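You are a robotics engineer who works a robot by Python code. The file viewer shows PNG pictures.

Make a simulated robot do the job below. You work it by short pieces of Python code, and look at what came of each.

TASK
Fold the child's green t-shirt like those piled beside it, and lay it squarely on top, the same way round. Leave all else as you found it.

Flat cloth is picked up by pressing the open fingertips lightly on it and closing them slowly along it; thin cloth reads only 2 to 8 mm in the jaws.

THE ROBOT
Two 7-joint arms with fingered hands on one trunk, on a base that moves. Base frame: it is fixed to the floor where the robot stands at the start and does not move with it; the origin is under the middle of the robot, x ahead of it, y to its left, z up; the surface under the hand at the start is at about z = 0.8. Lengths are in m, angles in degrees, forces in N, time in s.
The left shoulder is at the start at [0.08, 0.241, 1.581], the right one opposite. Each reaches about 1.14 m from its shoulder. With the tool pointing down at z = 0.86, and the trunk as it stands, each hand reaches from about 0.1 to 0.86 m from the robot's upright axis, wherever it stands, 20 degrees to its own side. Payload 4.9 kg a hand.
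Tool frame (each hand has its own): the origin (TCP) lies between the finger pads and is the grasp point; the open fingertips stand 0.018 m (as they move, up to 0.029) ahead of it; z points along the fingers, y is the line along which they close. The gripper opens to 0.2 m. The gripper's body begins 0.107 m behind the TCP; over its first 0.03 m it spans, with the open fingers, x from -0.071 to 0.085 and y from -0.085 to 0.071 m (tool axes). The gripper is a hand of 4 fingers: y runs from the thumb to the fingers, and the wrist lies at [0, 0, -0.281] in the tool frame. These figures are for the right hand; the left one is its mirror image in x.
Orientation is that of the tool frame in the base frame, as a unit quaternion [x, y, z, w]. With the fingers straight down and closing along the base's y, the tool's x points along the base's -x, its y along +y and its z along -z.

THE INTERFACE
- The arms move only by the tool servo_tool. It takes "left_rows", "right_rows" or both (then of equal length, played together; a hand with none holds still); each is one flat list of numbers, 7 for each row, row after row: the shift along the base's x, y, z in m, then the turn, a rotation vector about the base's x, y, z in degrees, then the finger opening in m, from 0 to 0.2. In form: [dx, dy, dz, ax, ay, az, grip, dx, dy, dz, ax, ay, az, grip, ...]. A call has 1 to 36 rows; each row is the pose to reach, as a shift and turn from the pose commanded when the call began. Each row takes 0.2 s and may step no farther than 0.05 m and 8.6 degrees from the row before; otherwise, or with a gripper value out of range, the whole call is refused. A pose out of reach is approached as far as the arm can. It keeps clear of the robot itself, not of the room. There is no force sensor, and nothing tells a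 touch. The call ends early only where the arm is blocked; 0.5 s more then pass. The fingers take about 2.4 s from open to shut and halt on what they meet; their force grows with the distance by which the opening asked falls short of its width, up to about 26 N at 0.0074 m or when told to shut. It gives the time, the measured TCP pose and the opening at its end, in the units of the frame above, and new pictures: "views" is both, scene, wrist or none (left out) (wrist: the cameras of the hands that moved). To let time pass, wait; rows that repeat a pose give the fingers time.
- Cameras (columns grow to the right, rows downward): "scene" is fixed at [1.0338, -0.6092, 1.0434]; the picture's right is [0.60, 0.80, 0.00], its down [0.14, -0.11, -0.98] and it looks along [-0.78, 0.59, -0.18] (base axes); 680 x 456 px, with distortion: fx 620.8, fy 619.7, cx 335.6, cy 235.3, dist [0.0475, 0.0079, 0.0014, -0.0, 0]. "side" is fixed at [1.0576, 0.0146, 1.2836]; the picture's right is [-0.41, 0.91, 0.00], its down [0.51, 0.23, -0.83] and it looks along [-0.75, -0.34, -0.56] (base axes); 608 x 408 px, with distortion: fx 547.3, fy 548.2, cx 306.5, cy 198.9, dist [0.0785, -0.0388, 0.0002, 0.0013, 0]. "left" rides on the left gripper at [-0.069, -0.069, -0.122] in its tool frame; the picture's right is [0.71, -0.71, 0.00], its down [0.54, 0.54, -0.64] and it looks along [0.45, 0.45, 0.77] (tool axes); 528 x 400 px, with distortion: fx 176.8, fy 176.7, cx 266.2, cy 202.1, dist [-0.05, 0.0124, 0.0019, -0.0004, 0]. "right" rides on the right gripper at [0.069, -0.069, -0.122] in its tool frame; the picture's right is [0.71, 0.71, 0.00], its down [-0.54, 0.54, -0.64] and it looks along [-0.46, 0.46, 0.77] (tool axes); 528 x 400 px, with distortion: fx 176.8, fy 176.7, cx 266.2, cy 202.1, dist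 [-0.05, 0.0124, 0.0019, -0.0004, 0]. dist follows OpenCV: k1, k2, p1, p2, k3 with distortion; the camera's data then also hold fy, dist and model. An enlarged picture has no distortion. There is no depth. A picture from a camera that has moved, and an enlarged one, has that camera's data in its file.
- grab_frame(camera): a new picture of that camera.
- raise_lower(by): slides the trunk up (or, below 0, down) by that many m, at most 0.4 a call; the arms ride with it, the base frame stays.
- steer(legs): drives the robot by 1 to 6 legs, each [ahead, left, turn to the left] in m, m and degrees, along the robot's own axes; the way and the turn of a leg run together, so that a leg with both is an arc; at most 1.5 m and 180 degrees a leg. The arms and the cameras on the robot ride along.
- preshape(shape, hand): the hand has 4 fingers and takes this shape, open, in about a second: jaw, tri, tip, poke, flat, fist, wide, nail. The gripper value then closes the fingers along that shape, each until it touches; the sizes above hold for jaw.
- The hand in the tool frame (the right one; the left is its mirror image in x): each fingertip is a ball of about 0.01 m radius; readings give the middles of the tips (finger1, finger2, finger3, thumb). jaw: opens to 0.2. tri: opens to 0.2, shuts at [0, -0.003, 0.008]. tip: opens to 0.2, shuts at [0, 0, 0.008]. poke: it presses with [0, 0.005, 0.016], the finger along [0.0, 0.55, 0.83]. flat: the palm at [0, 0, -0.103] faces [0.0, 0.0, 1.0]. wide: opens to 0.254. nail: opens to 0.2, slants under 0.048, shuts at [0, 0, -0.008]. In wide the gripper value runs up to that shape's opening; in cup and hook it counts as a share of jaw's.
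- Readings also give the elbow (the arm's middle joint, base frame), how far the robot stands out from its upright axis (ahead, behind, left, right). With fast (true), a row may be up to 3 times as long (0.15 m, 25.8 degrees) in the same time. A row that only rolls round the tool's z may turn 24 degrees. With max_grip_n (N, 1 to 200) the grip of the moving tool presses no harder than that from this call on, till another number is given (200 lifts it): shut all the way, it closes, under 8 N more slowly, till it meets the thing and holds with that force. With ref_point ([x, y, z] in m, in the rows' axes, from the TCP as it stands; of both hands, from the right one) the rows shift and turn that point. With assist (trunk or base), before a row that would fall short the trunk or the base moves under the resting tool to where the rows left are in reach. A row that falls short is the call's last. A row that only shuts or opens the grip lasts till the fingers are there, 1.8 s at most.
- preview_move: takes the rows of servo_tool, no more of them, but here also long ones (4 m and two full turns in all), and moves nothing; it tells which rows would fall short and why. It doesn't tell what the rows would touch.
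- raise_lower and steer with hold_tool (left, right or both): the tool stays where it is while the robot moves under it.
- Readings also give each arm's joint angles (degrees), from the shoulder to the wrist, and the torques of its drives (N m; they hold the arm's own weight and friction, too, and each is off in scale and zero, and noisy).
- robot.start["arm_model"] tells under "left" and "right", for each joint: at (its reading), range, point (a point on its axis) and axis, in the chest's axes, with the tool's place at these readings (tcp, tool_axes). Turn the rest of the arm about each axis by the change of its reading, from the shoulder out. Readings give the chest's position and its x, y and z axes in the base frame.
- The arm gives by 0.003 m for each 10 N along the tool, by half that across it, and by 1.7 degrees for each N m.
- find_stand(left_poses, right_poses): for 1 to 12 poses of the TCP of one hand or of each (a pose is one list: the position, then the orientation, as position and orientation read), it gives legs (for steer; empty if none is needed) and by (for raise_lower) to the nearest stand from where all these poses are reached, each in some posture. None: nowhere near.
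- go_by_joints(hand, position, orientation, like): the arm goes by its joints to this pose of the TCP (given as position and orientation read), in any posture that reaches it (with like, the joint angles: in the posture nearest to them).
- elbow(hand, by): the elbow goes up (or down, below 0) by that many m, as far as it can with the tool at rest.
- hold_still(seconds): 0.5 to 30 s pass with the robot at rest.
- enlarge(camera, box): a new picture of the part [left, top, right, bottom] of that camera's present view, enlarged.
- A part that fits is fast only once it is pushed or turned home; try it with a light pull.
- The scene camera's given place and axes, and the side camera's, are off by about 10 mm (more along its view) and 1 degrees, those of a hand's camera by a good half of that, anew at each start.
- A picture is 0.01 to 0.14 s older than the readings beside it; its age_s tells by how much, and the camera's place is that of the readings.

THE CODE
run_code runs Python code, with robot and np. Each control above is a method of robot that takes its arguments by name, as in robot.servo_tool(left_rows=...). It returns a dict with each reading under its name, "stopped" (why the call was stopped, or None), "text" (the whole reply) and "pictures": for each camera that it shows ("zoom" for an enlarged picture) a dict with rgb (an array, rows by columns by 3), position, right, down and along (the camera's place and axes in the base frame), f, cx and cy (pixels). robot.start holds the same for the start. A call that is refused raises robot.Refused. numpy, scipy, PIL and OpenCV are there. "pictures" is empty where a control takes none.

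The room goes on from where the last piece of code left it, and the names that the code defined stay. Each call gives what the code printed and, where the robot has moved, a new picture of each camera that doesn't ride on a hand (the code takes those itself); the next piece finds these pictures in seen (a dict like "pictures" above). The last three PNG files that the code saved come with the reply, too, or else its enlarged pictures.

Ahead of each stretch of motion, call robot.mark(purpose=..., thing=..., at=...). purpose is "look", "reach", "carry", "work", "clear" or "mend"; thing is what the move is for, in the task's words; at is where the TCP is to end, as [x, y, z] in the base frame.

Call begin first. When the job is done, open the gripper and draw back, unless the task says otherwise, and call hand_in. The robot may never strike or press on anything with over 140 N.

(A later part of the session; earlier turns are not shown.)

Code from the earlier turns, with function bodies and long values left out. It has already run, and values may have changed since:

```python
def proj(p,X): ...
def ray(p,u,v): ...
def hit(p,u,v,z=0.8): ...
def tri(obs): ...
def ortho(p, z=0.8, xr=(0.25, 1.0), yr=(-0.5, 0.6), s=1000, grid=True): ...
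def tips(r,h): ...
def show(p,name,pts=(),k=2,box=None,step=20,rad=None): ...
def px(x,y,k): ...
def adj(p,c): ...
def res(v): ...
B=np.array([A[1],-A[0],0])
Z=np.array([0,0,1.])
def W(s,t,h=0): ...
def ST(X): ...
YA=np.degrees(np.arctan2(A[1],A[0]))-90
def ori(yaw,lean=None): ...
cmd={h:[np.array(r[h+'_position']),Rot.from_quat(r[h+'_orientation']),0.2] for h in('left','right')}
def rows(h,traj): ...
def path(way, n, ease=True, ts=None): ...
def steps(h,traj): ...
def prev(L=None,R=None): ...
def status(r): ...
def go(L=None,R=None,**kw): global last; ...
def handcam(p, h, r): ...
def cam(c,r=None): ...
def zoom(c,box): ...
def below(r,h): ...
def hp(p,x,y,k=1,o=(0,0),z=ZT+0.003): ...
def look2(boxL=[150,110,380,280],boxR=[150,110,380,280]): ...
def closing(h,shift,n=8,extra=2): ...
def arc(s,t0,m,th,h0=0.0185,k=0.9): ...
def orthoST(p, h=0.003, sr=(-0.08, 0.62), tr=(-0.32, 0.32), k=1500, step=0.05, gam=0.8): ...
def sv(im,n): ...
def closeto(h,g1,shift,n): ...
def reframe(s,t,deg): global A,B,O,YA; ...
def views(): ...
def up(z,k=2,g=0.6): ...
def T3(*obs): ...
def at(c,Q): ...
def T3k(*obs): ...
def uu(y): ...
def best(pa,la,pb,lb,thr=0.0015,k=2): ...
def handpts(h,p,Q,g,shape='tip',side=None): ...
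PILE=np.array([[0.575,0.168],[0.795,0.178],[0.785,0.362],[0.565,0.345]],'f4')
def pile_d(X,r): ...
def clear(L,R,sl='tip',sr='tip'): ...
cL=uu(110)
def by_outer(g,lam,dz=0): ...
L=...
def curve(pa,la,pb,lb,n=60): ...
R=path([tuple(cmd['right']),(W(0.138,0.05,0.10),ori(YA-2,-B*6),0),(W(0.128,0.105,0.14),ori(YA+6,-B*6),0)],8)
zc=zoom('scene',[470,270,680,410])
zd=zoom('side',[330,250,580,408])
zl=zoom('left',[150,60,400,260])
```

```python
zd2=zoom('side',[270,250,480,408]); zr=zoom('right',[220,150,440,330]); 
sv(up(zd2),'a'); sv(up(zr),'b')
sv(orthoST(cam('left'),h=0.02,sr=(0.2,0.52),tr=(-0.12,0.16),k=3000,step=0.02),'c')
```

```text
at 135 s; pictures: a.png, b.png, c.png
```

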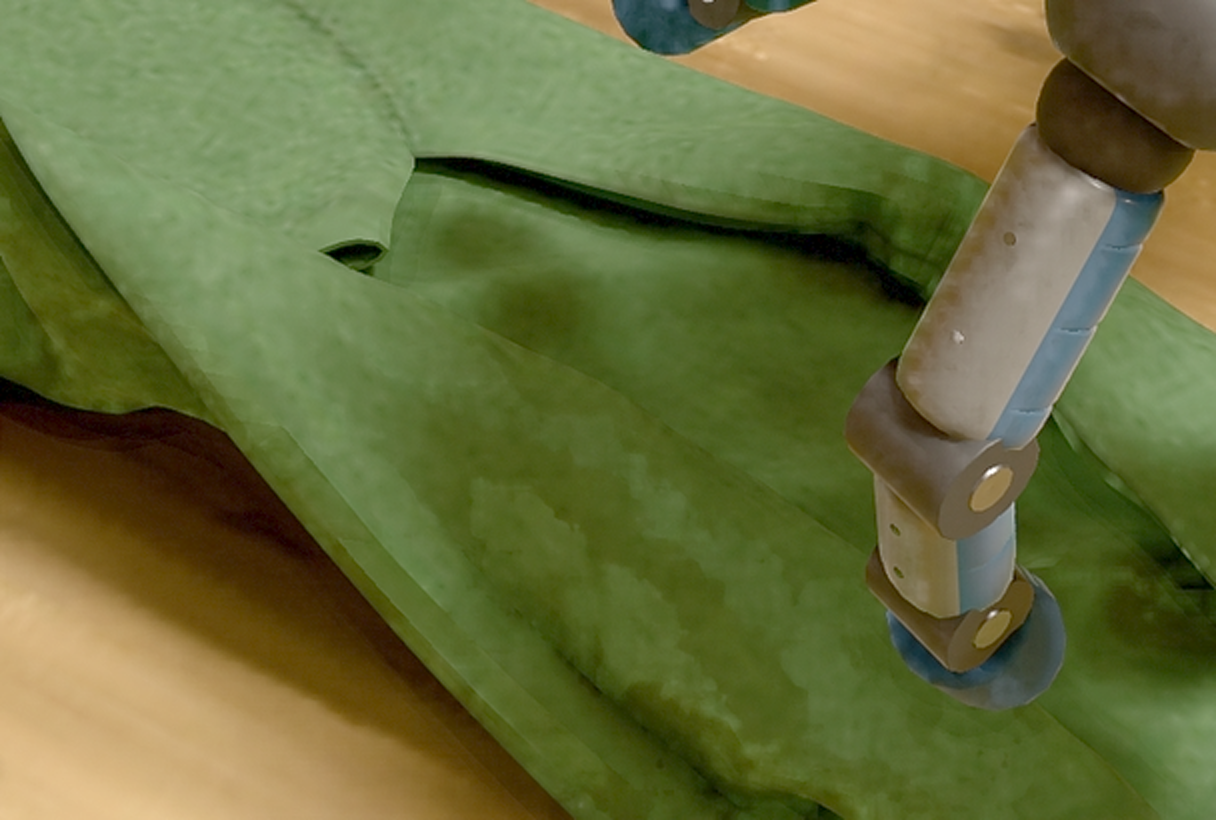

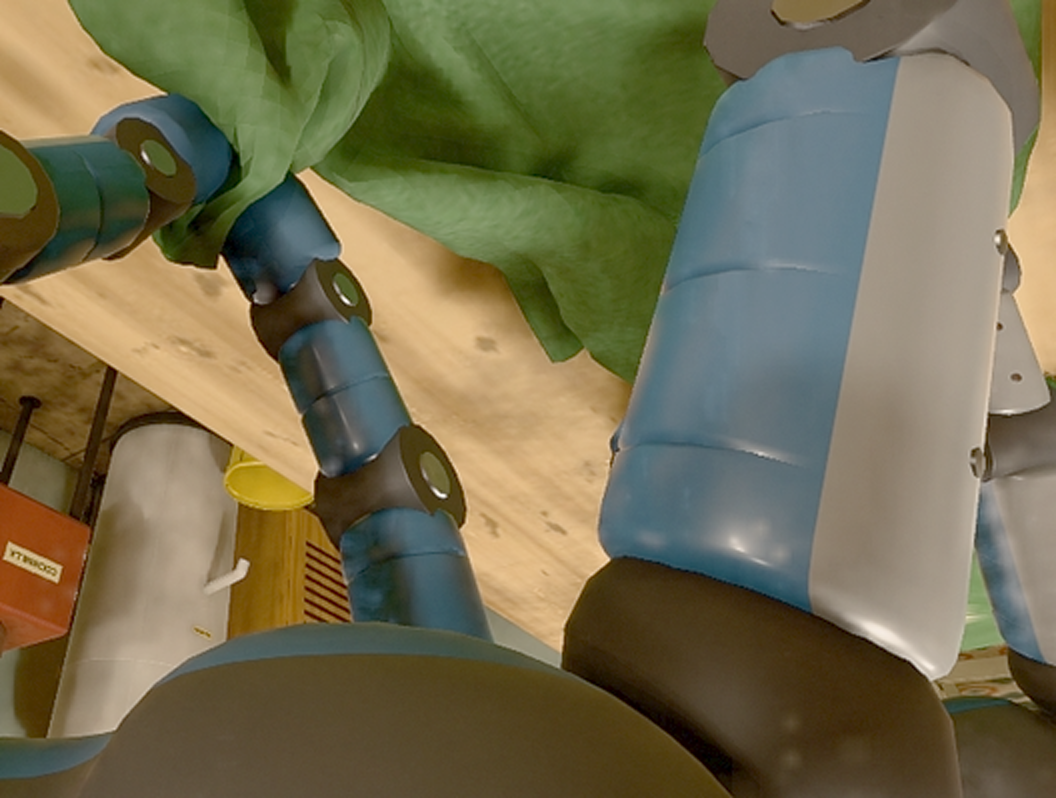

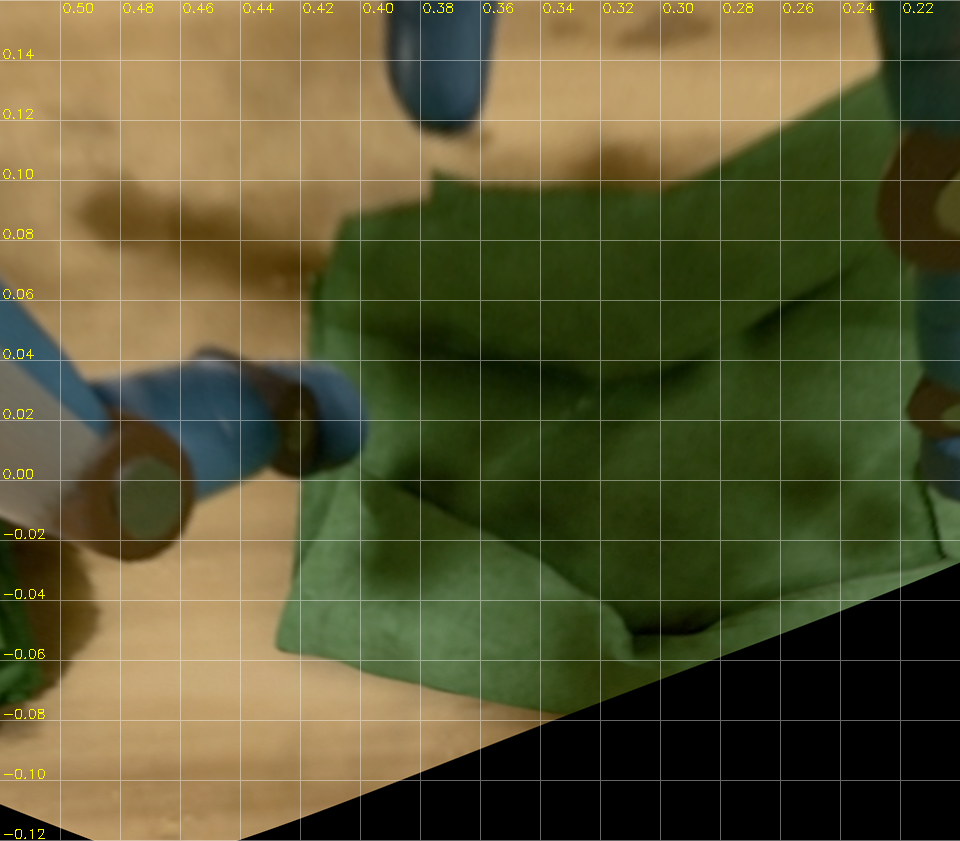

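```python
curve(zc,[(120,222),(200,295),(300,420),(450,530),(600,610),(700,665),(800,700),(900,710)],zd2,[(-60,30),(0,115),(130,310),(220,425),(400,620),(575,815),(700,950)])
curve(zc,[(900,710),(1050,680),(1230,640),(1245,590),(1180,562),(1120,355),(1172,420)],zr,[(320,172),(490,265),(555,362),(582,347),(635,382)])
curve(zc,[(1245,590),(1230,640),(1120,355),(1172,420),(900,352),(600,325)],zl,[(210,490),(390,548),(430,575),(440,563),(525,574),(565,548),(590,510),(320,348),(220,328)])
```

```text
(120, 222) [ 10. 130.] (array([0.1701, 0.0947, 0.0964]), [0.0001, 0.0001])
(200, 295) [ 55. 197.] (array([0.1822, 0.0965, 0.0858]), [0.0005, 0.0005])
(300, 420) [134. 315.] (array([0.201 , 0.0966, 0.0652]), [0.0003, 0.0003])
(450, 530) [249. 456.] (array([0.2292, 0.0974, 0.0446]), [0.0001, 0.0001])
(600, 610) [373. 590.] (array([0.259 , 0.098 , 0.0273]), [0.0004, 0.0004])
(700, 665) [454. 680.] (array([0.2786, 0.099 , 0.0158]), [0.0003, 0.0003])
(800, 700) [522. 756.] (array([0.2958, 0.102 , 0.0087]), [0.0003, 0.0003])
(900, 710) [590. 831.] (array([0.3131, 0.1058, 0.005 ]), [0.0001, 0.0001])
(900, 710) [497. 275.] (array([0.3102, 0.1083, 0.0068]), [0.0003, 0.0003])
(1050, 680) [520. 309.] (array([0.339 , 0.1105, 0.0065]), [0.0003, 0.0003])
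(1230, 640) [578. 349.] (array([3.912e-01, 1.023e-01, 2.000e-04]), [0.0003, 0.0003])
(1245, 590) [606. 363.] (array([0.4058, 0.0939, 0.0029]), [0.0003, 0.0003])
(1180, 562) [601. 359.] (array([0.3907, 0.093 , 0.0102]), [0.0001, 0.0001])
(1120, 355) [635. 382.] (array([0.3836, 0.0811, 0.0382]), [0.0049, 0.0049])
(1172, 420) [635. 382.] (array([0.3968, 0.0829, 0.0274]), [0.003, 0.003])
(1245, 590) [574. 534.] (array([ 0.4223,  0.0827, -0.0038]), [0.0001, 0.0001])
(1230, 640) [590. 510.] (array([ 0.4266,  0.0781, -0.015 ]), [0.0002, 0.0002])
(1120, 355) [530. 570.] (array([0.4017, 0.0702, 0.0358]), [0.0006, 0.0006])
(1172, 420) [530. 570.] (array([0.4048, 0.0786, 0.0269]), [0.0005, 0.0005])
(900, 352) [361. 539.] (array([0.349 , 0.071 , 0.0447]), [0.0001, 0.0001])
(600, 325) [356. 370.] (array([0.3347, 0.0233, 0.0372]), [0.0001, 0.0001])
at 135 s; pictures: none, as the robot has not moved
```

```python
u=uu(60); QS=ori(YA-60); Pin=W(0.315,0.026,0)
def spread(g,h): return (Pin+(0.01+g/2)*u+h*Z,QS,g)
L=path([tuple(cmd['left']),(W(0.352,0.055,0.078),ori(YA-72),0.065),spread(0.065,0.05),spread(0.065,0.0195)],11,ts=[0,5,7.5,11])
R=path([tuple(cmd['right']),(W(0.125,0.160,0.115),ori(YA+10,-B*2),0),(W(0.132,0.195,0.078),ori(YA+14),0)],11,ts=[0,4,10])
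L+=[spread(0.065+0.07*i/9,0.0195) for i in range(1,10)]; R+=[R[-1]]*9
print(steps('left',L),steps('right',R)); o=clear(L,R); prev(L,R)
```

```text
(np.float64(0.0188), np.float64(10.2)) (np.float64(0.0149), np.float64(1.5))
hands [106, 97, 90, 78, 59, 49, 48, 53, 57, 59, 60, 59, 58, 58, 57, 57, 57, 57, 58, 58]
pile [28, 27, 27, 30, 37, 43, 48, 49, 49, 49, 49, 48, 46, 45, 44, 43, 42, 41, 40, 39]
lowL [49, 51, 53, 54, 56, 47, 30, 18, 9, 2, -3, -3, -3, -3, -3, -3, -3, -3, -3, -3]
lowR [107, 104, 100, 95, 90, 83, 76, 70, 64, 59, 56, 56, 56, 56, 56, 56, 56, 56, 56, 56]
every row is in reach
left fingertips at the last pose, as now bent (base frame): [[0.776, -0.157, 0.83], [0.765, -0.006, 0.809], [0.68, 0.119, 0.829], [0.69, -0.032, 0.809]]
right fingertips at the last pose, as now bent (base frame): [[0.668, -0.261, 0.868], [0.782, -0.246, 0.866], [0.9, -0.248, 0.868], [0.784, -0.265, 0.865]]
at 135 s; pictures: scene, side
```

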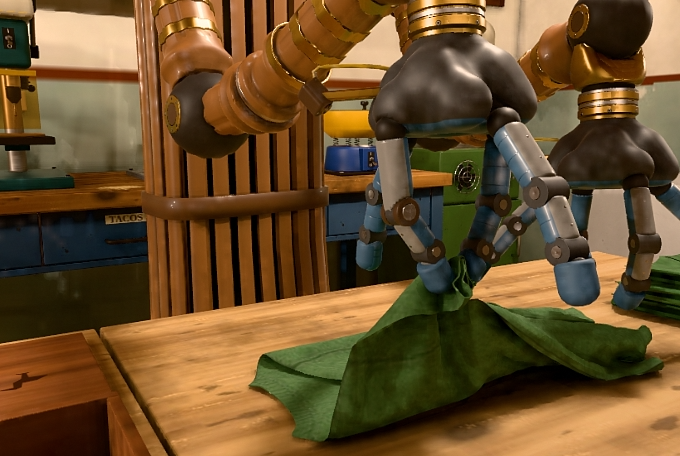

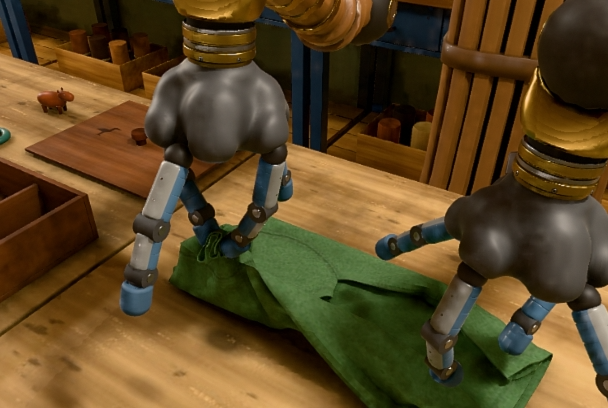

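```python
print(cmd)
look2()
```

```text
{'left': [array([0.67421717, 0.02486109, 0.8746    ]), Rotation.from_matrix(array([[ 0.55695779,  0.82190619,  0.11944969],
                            [ 0.83050886, -0.55240756, -0.07142075],
                            [ 0.00728376,  0.13898237, -0.99026807]])), 0.060000000000000005], 'right': [array([ 0.69526215, -0.24190118,  0.9396    ]), Rotation.from_matrix(array([[-0.991031  ,  0.08555896,  0.10265096],
                            [ 0.08396868,  0.9962732 , -0.01972256],
                            [-0.10395585, -0.0109262 , -0.9945219 ]])), 0.0]}
at 135 s; pictures: hands.png
```

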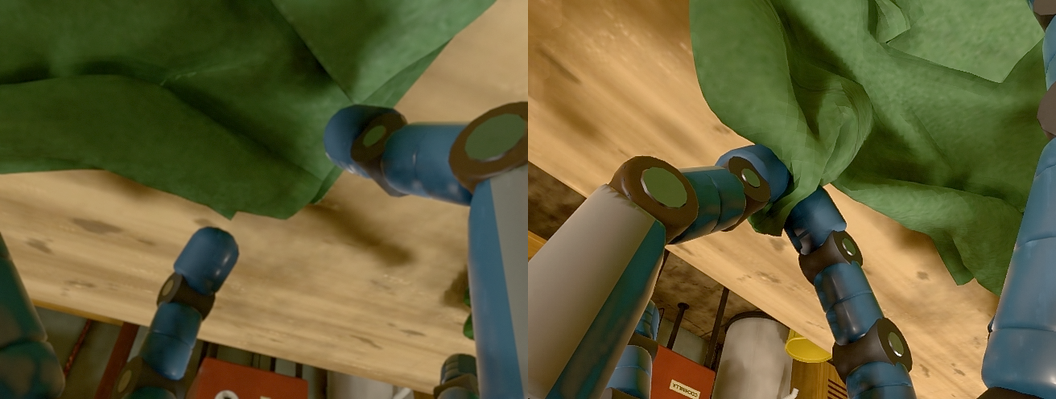

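```python
sd=cam('side'); sc=cam('scene')
sv(up(sd,2,0.8),'side'); sv(up(sc,2,0.8),'scene')
sv(orthoST(sd),'ortho')
for l,r_ in zip(L,R):
    print(ST(l[0]).round(3), round(l[2],3), np.round(l[1].as_euler('zyx',degrees=True),0), '|', ST(r_[0]).round(3))
print(PILE)
```

```text
[0.382 0.037 0.076] 0.061 [-61.   6. 177.] | [0.127 0.115 0.136]
[0.376 0.041 0.077] 0.062 [-68.   5. 178.] | [0.126 0.127 0.132]
[0.369 0.045 0.078] 0.064 [-77.   4. 179.] | [0.125 0.141 0.126]
[0.361 0.05  0.078] 0.065 [-86.   2. 179.] | [0.124 0.154 0.119]
[0.353 0.055 0.078] 0.065 [-96.   0. 180.] | [0.126 0.164 0.112]
[0.343 0.06  0.069] 0.065 [-103.    0.  180.] | [0.127 0.173 0.105]
[0.336 0.063 0.052] 0.065 [-108.    0.  180.] | [0.129 0.181 0.098]
[0.336 0.063 0.04 ] 0.065 [-109.    0.  180.] | [0.13  0.187 0.092]
[0.336 0.063 0.031] 0.065 [-109.    0.  180.] | [0.131 0.191 0.086]
[0.336 0.063 0.024] 0.065 [-109.    0.  180.] | [0.132 0.194 0.081]
[0.336 0.063 0.019] 0.065 [-109.    0.  180.] | [0.132 0.195 0.078]
[0.338 0.066 0.019] 0.073 [-109.    0.  180.] | [0.132 0.195 0.078]
[0.34  0.07  0.019] 0.081 [-109.    0.  180.] | [0.132 0.195 0.078]
[0.342 0.073 0.019] 0.088 [-109.    0.  180.] | [0.132 0.195 0.078]
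[0.344 0.076 0.019] 0.096 [-109.    0.  180.] | [0.132 0.195 0.078]
[0.346 0.08  0.019] 0.104 [-109.    0.  180.] | [0.132 0.195 0.078]
[0.348 0.083 0.019] 0.112 [-109.    0.  180.] | [0.132 0.195 0.078]
[0.35  0.086 0.019] 0.119 [-109.    0.  180.] | [0.132 0.195 0.078]
[0.352 0.09  0.019] 0.127 [-109.    0.  180.] | [0.132 0.195 0.078]
[0.354 0.093 0.019] 0.135 [-109.    0.  180.] | [0.132 0.195 0.078]
[[0.575 0.168]
 [0.795 0.178]
 [0.785 0.362]
 [0.565 0.345]]
at 135 s; pictures: side.png, scene.png, ortho.png
```

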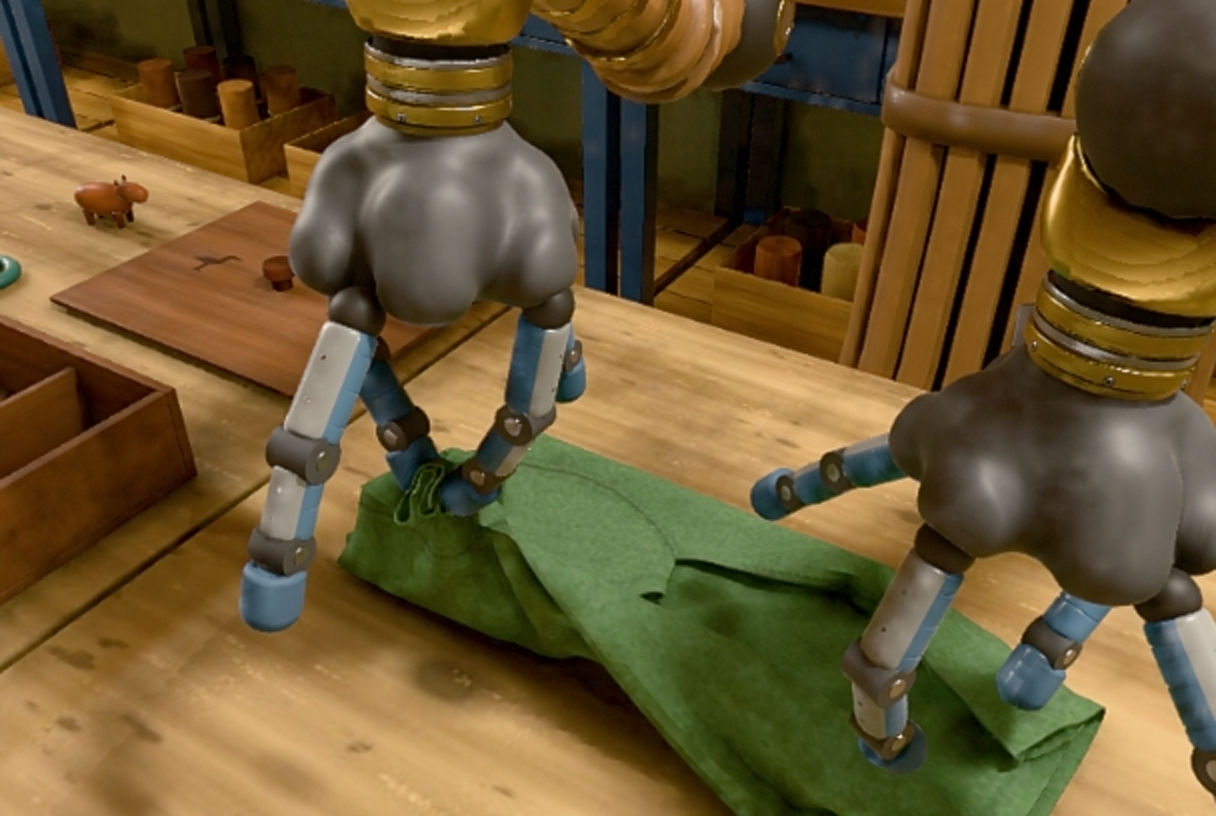

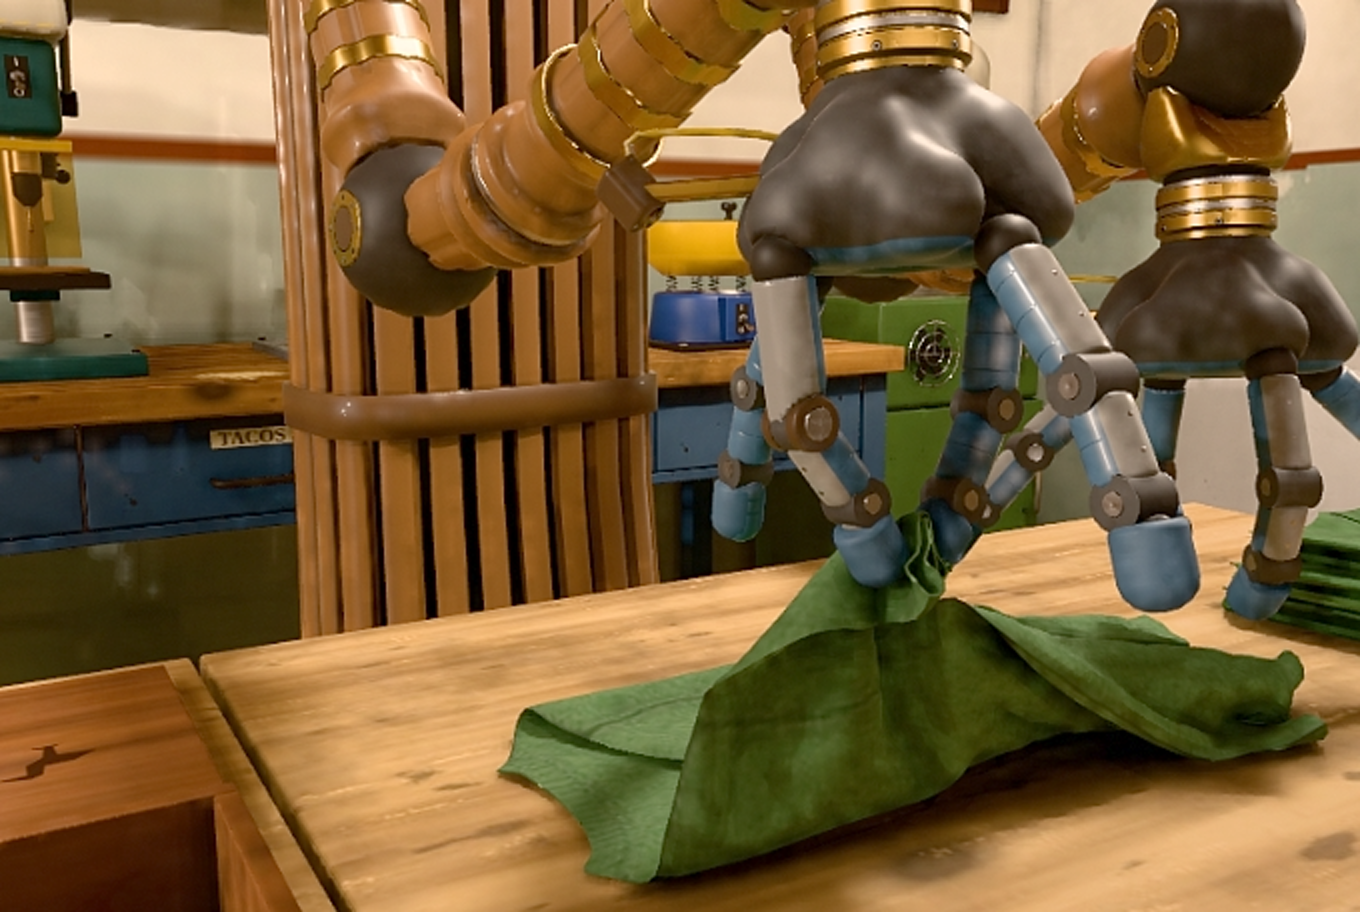

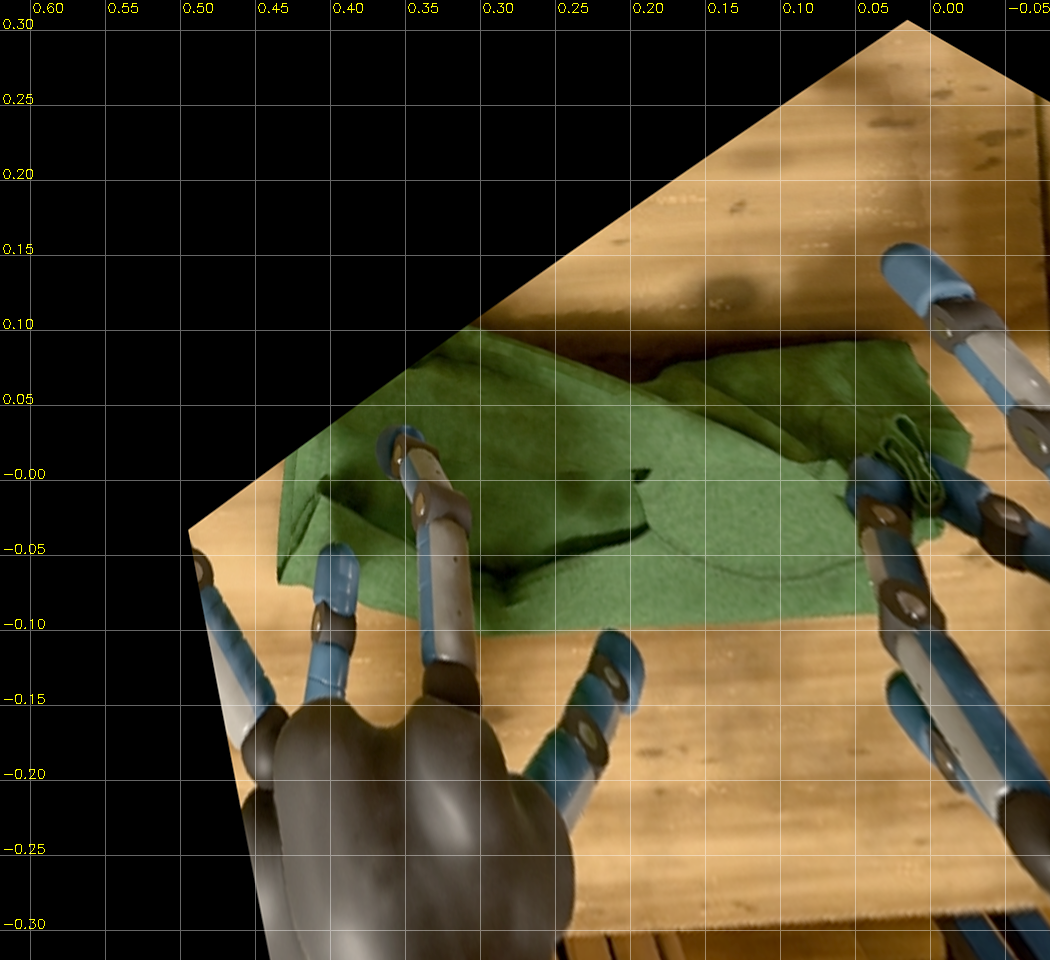

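```python
z1=zoom('scene',[480,280,680,410]); sv(up(z1,2,0.6),'z1')
z2=zoom('left',[100,60,400,290]); sv(up(z2,2,0.7),'z2')
z3=zoom('right',[240,80,400,290]); sv(up(z3,2,0.7),'z3')
```

```text
at 135 s; pictures: z1.png, z2.png, z3.png
```

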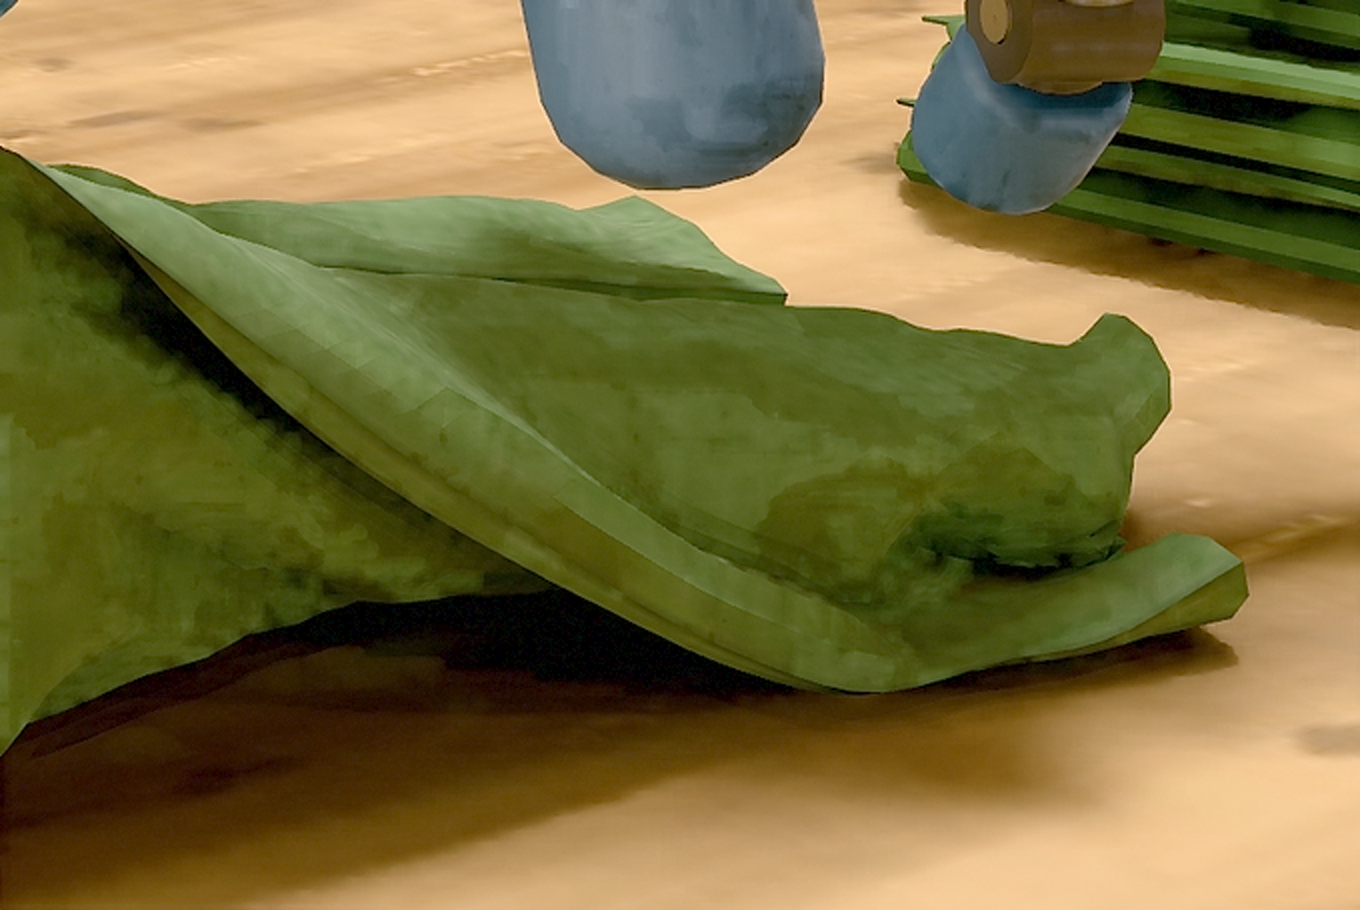

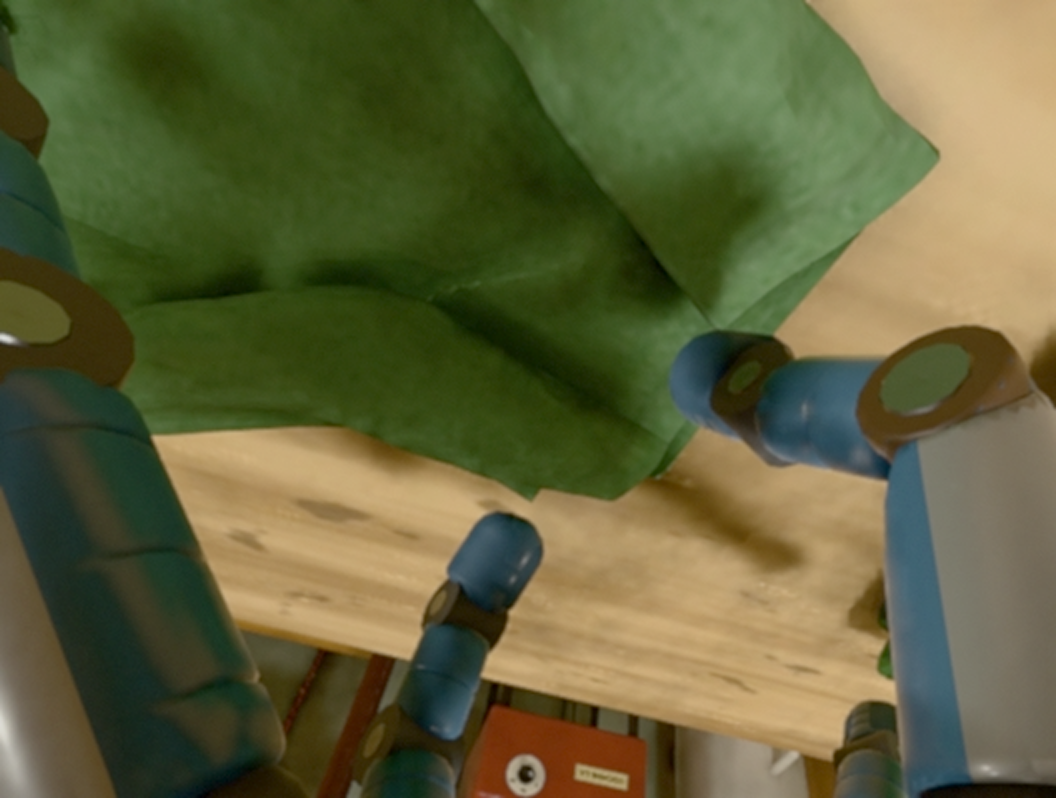

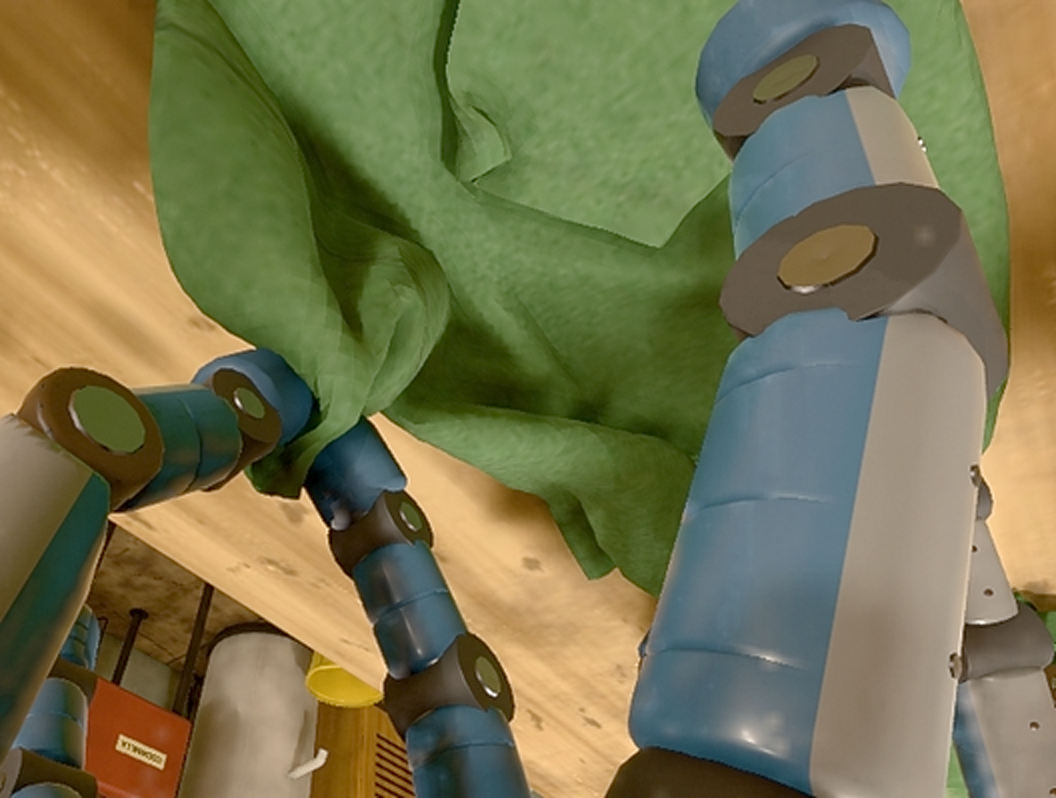

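```python
def resamp(h,traj,n):
    way=[tuple(cmd[h])]+list(traj)
    return path(way,n,ease=False,ts=list(range(len(way))))
L2=resamp('left',L[:11],14)+L[11:]; R2=resamp('right',R[:11],14)+R[11:]
print(steps('left',L2),steps('right',R2)); clear(L2,R2); prev(L2,R2)
```

```text
(np.float64(0.0146), np.float64(8.0)) (np.float64(0.0118), np.float64(1.2))
hands [107, 100, 94, 89, 80, 64, 53, 48, 48, 52, 55, 58, 59, 60, 59, 58, 58, 57, 57, 57, 57, 58, 58]
pile [28, 27, 27, 28, 30, 35, 40, 44, 48, 49, 49, 49, 49, 49, 48, 46, 45, 44, 43, 42, 41, 40, 39]
lowL [49, 50, 52, 53, 54, 55, 53, 42, 29, 20, 12, 6, 1, -3, -3, -3, -3, -3, -3, -3, -3, -3, -3]
lowR [108, 105, 102, 99, 96, 92, 87, 81, 76, 71, 66, 62, 59, 56, 56, 56, 56, 56, 56, 56, 56, 56, 56]
every row is in reach
left fingertips at the last pose, as now bent (base frame): [[0.776, -0.157, 0.83], [0.765, -0.006, 0.809], [0.68, 0.119, 0.829], [0.69, -0.032, 0.809]]
right fingertips at the last pose, as now bent (base frame): [[0.668, -0.261, 0.868], [0.782, -0.246, 0.866], [0.9, -0.248, 0.868], [0.784, -0.265, 0.865]]
at 135 s; pictures: scene, side
```

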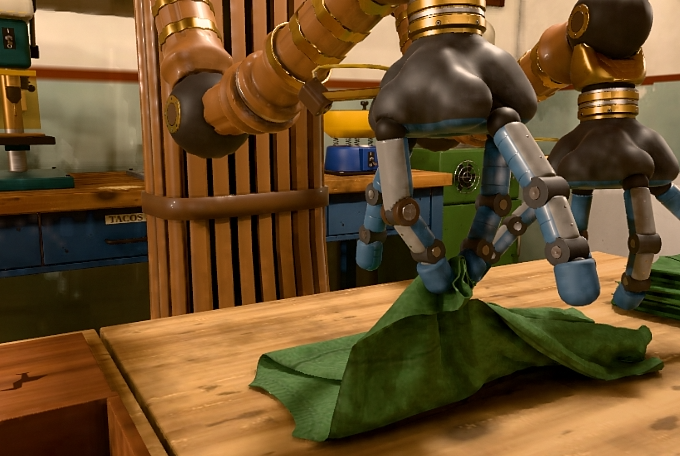

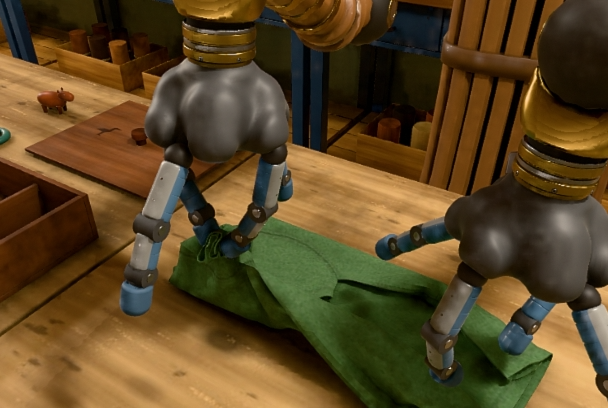

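```python
robot.mark(purpose='mend',thing="green t-shirt, far hem corner",at=[float(x) for x in L2[-1][0]])
go(L2[:14],R2[:14])
z1=zoom('scene',[440,260,680,420]); sv(up(z1,2,0.6),'z1'); look2()
```

```text
t 138.2 stopped None
left [ 0.6957 -0.0317  0.8216] st [0.3345 0.0658 0.022 ] err [ 2.6 -2.3  2.5] ang 0.5 gap 0.066
  tips [[-0.1461, 0.0002, -0.0129], [0.0002, 0.0421, 0.0068], [0.1459, 0.0001, -0.0127], [-0.0006, -0.0424, 0.0088]] tipz [0.0355 0.0155 0.0341 0.0129]
  q [-26.1, 28.9, 3.4, 68.9, -1.9, -97.1, 41.9] tq [-1.96, 23.56, -1.0, 6.61, 0.6, -0.85, 0.01] elb [0.3059, 0.1321, 1.0904]
right [ 0.7833 -0.2559  0.8746] st [0.1309 0.1941 0.075 ] err [-1.1 -0.9 -3. ] ang 0.5 gap 0.0
  tips [[0.1158, 0.0006, 0.006], [0.0004, 0.009, 0.0093], [-0.1162, 0.0004, 0.006], [-0.0001, -0.0111, 0.0091]] tipz [0.0683 0.0657 0.0697 0.0659]
  q [5.2, 34.2, -7.0, 67.8, 3.8, -101.2, -91.5] tq [-0.24, 34.65, 2.55, 15.9, -0.2, 0.02, -0.07] elb [0.3624, -0.2607, 1.1149]
at 138 s; pictures: scene, side, z1.png, hands.png
```

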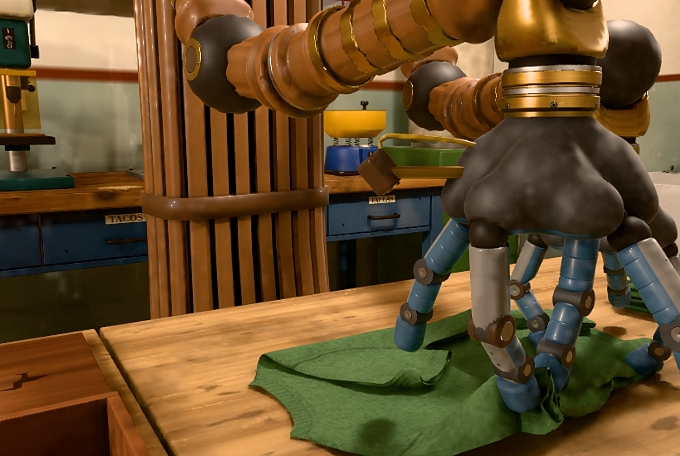

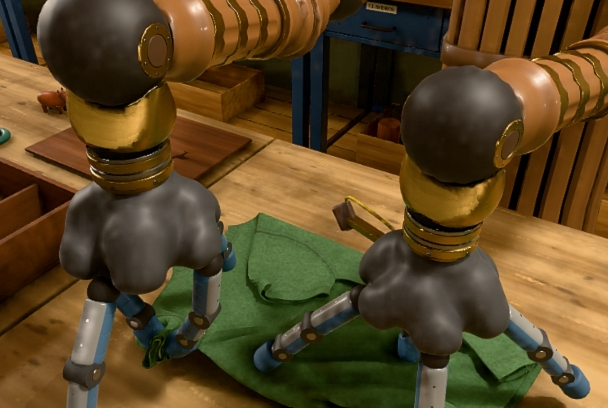

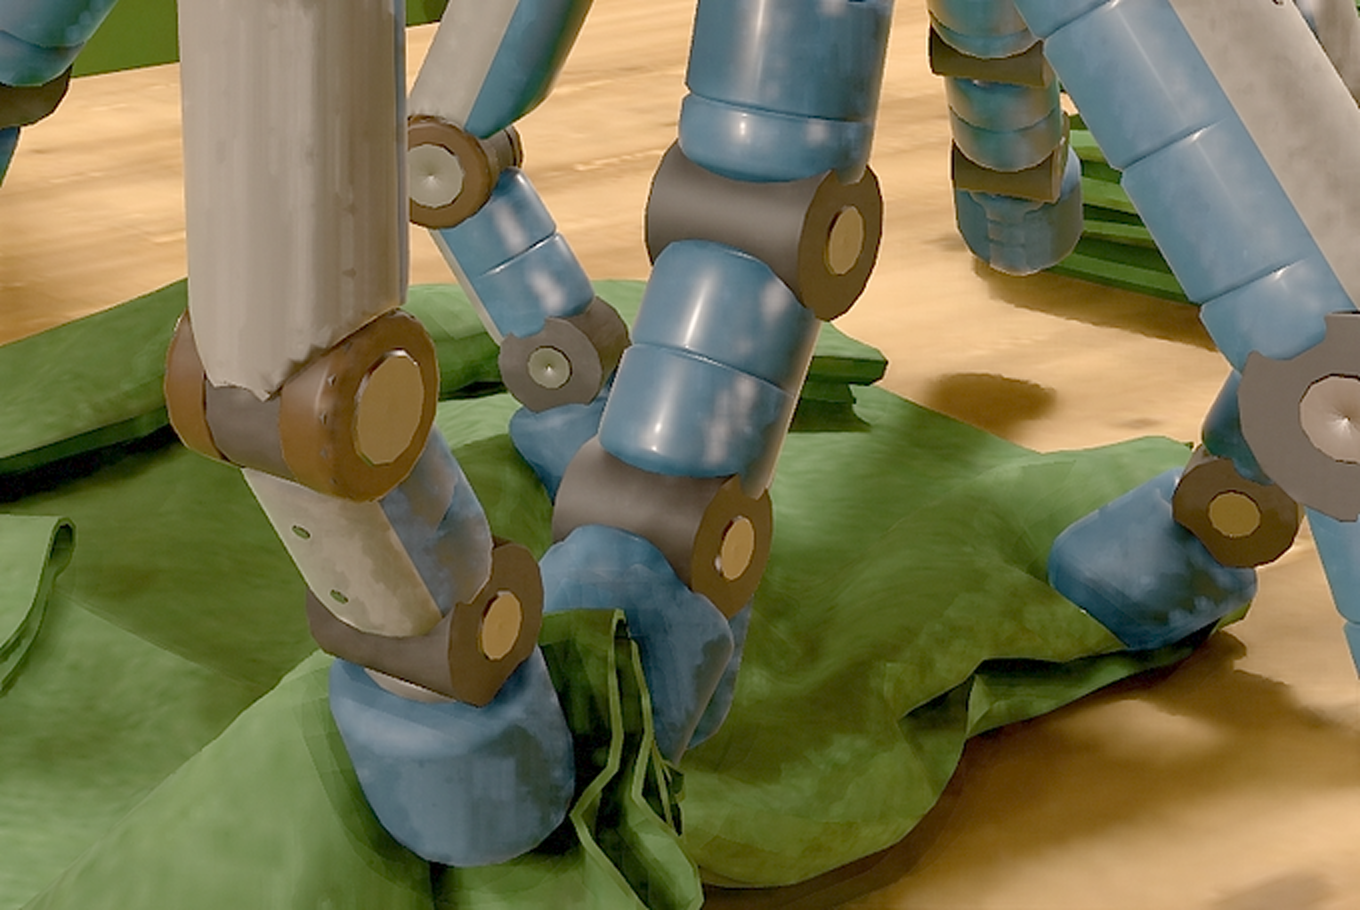

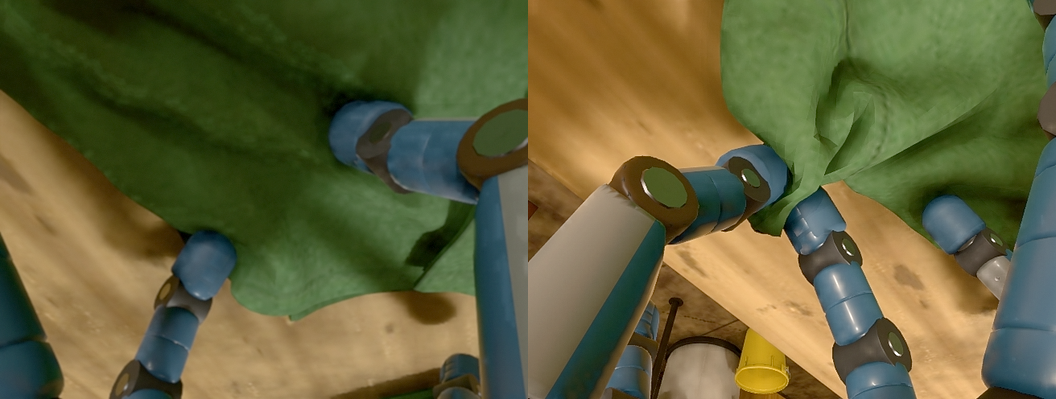

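```python
go(L2[14:],None)
z1=zoom('scene',[440,260,680,420]); sv(up(z1,2,0.6),'z1'); 
z2=zoom('left',[100,60,420,320]); sv(up(z2,2,0.7),'z2')
```

```text
t 140.5 stopped None
left [ 0.7293 -0.0202  0.8218] st [0.3521 0.0966 0.0222] err [ 3.1 -2.2  2.7] ang 1.0 gap 0.1332
  tips [[-0.1445, 0.0007, -0.013], [0.0004, 0.077, 0.0081], [0.1442, -0.0003, -0.0129], [0.0005, -0.0769, 0.0076]] tipz [0.0358 0.0153 0.0345 0.0134]
  q [-24.1, 32.7, 3.5, 62.5, -2.4, -94.2, 39.9] tq [-1.22, 25.26, -0.67, 6.47, 0.57, -1.36, 0.05] elb [0.333, 0.1304, 1.1062]
right [ 0.7845 -0.2548  0.8743] st [0.1322 0.1951 0.0747] err [ 0.1  0.2 -3.3] ang 0.4 gap 0.0
  tips [[0.1158, 0.0006, 0.006], [0.0004, 0.009, 0.0093], [-0.1162, 0.0004, 0.006], [-0.0001, -0.0111, 0.0091]] tipz [0.068  0.0654 0.0694 0.0656]
  q [5.1, 34.2, -7.0, 67.7, 3.8, -101.2, -91.5] tq [-0.19, 35.08, 2.38, 16.31, -0.17, -0.09, 0.02] elb [0.3645, -0.2612, 1.115]
at 142 s; pictures: scene, side, z1.png, z2.png
```

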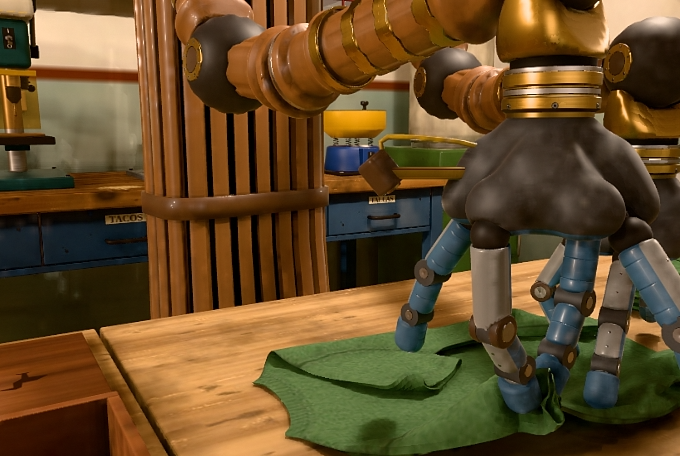

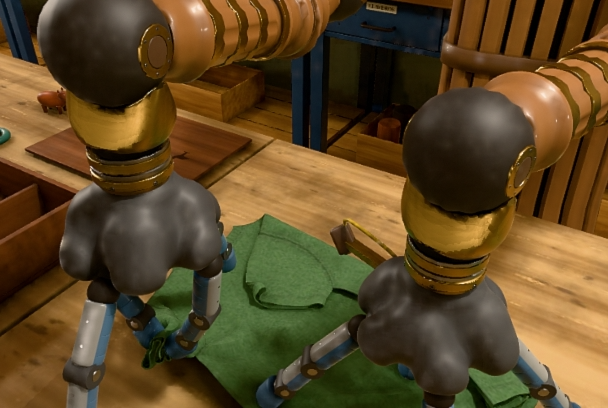

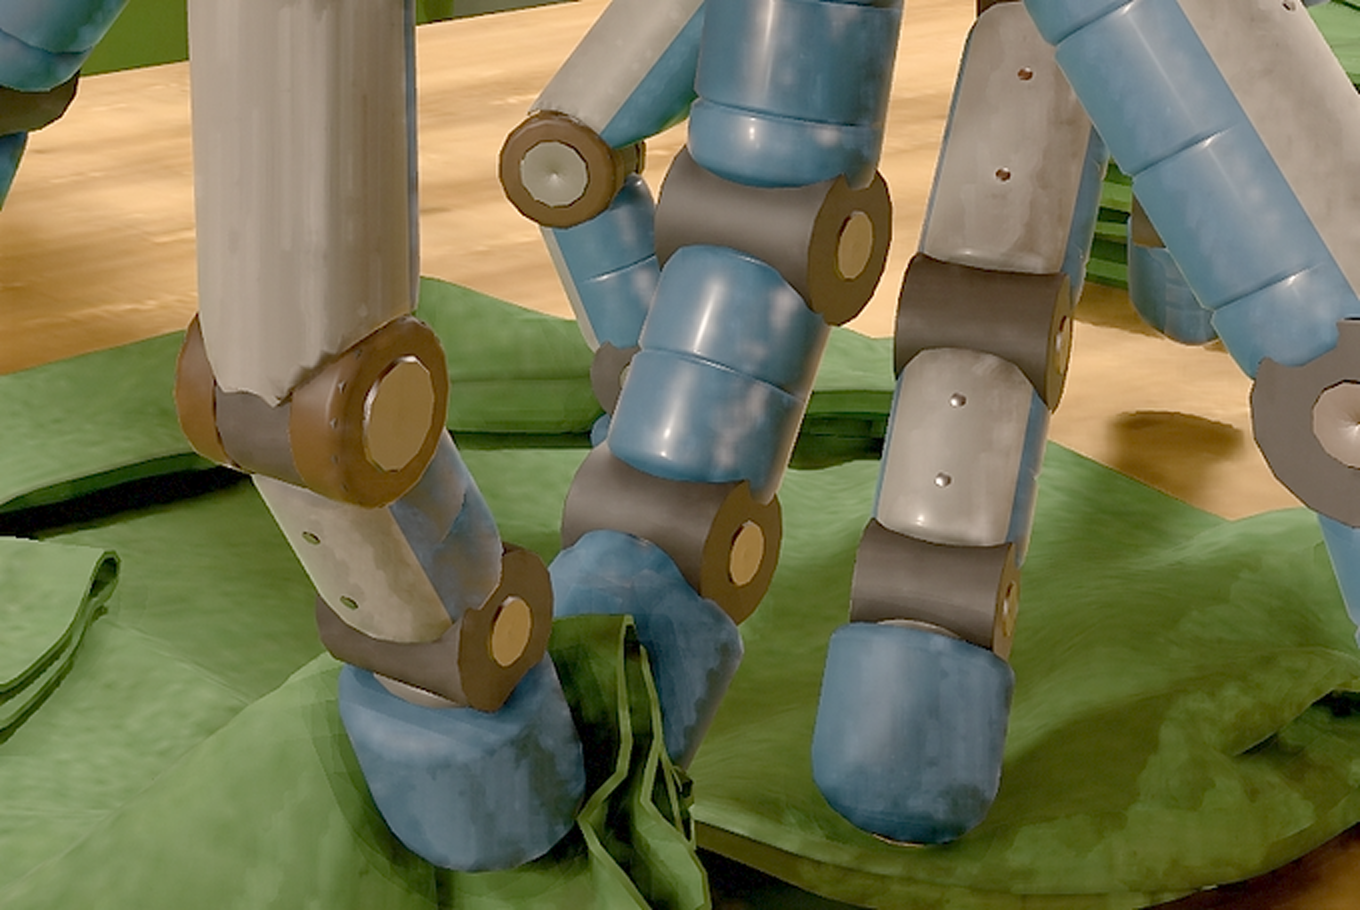

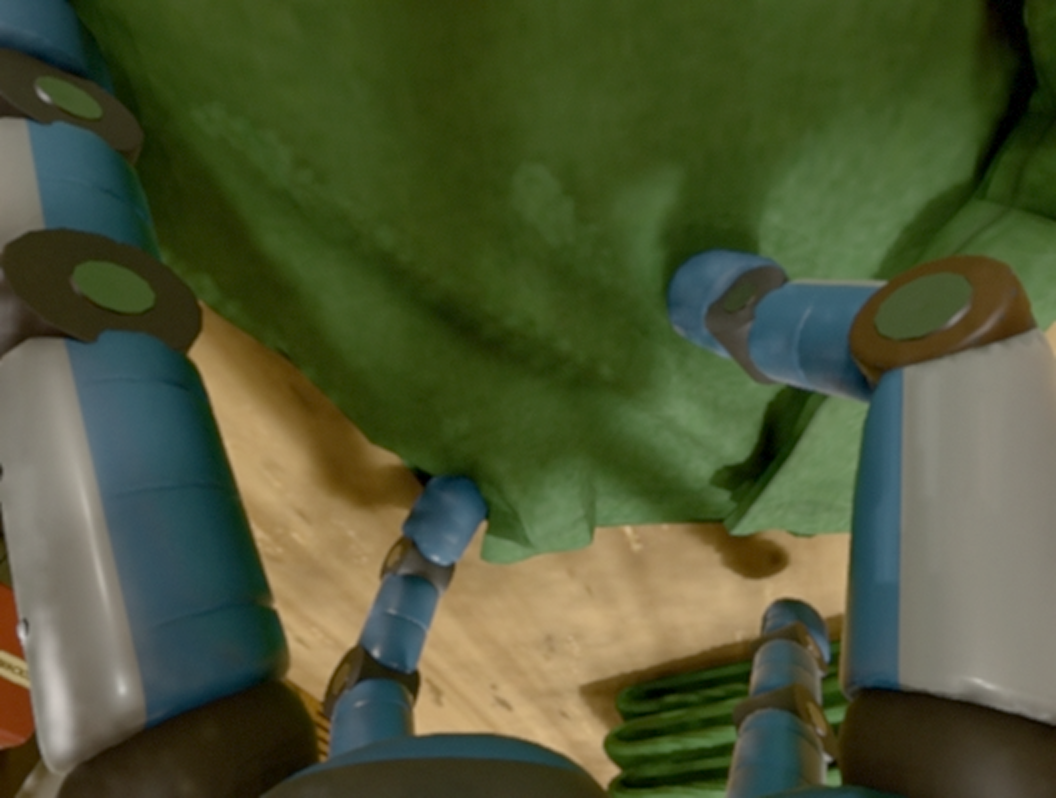

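```python
sd=cam('side'); sc=cam('scene'); cl=cam('left'); cr=cam('right')
sv(orthoST(sd,sr=(-0.08,0.55),tr=(-0.16,0.28)),'o1'); sv(orthoST(cl,sr=(-0.08,0.62),tr=(-0.16,0.28)),'o2'); sv(orthoST(cr,sr=(-0.08,0.62),tr=(-0.16,0.28)),'o3')
```

```text
at 142 s; pictures: o1.png, o2.png, o3.png
```

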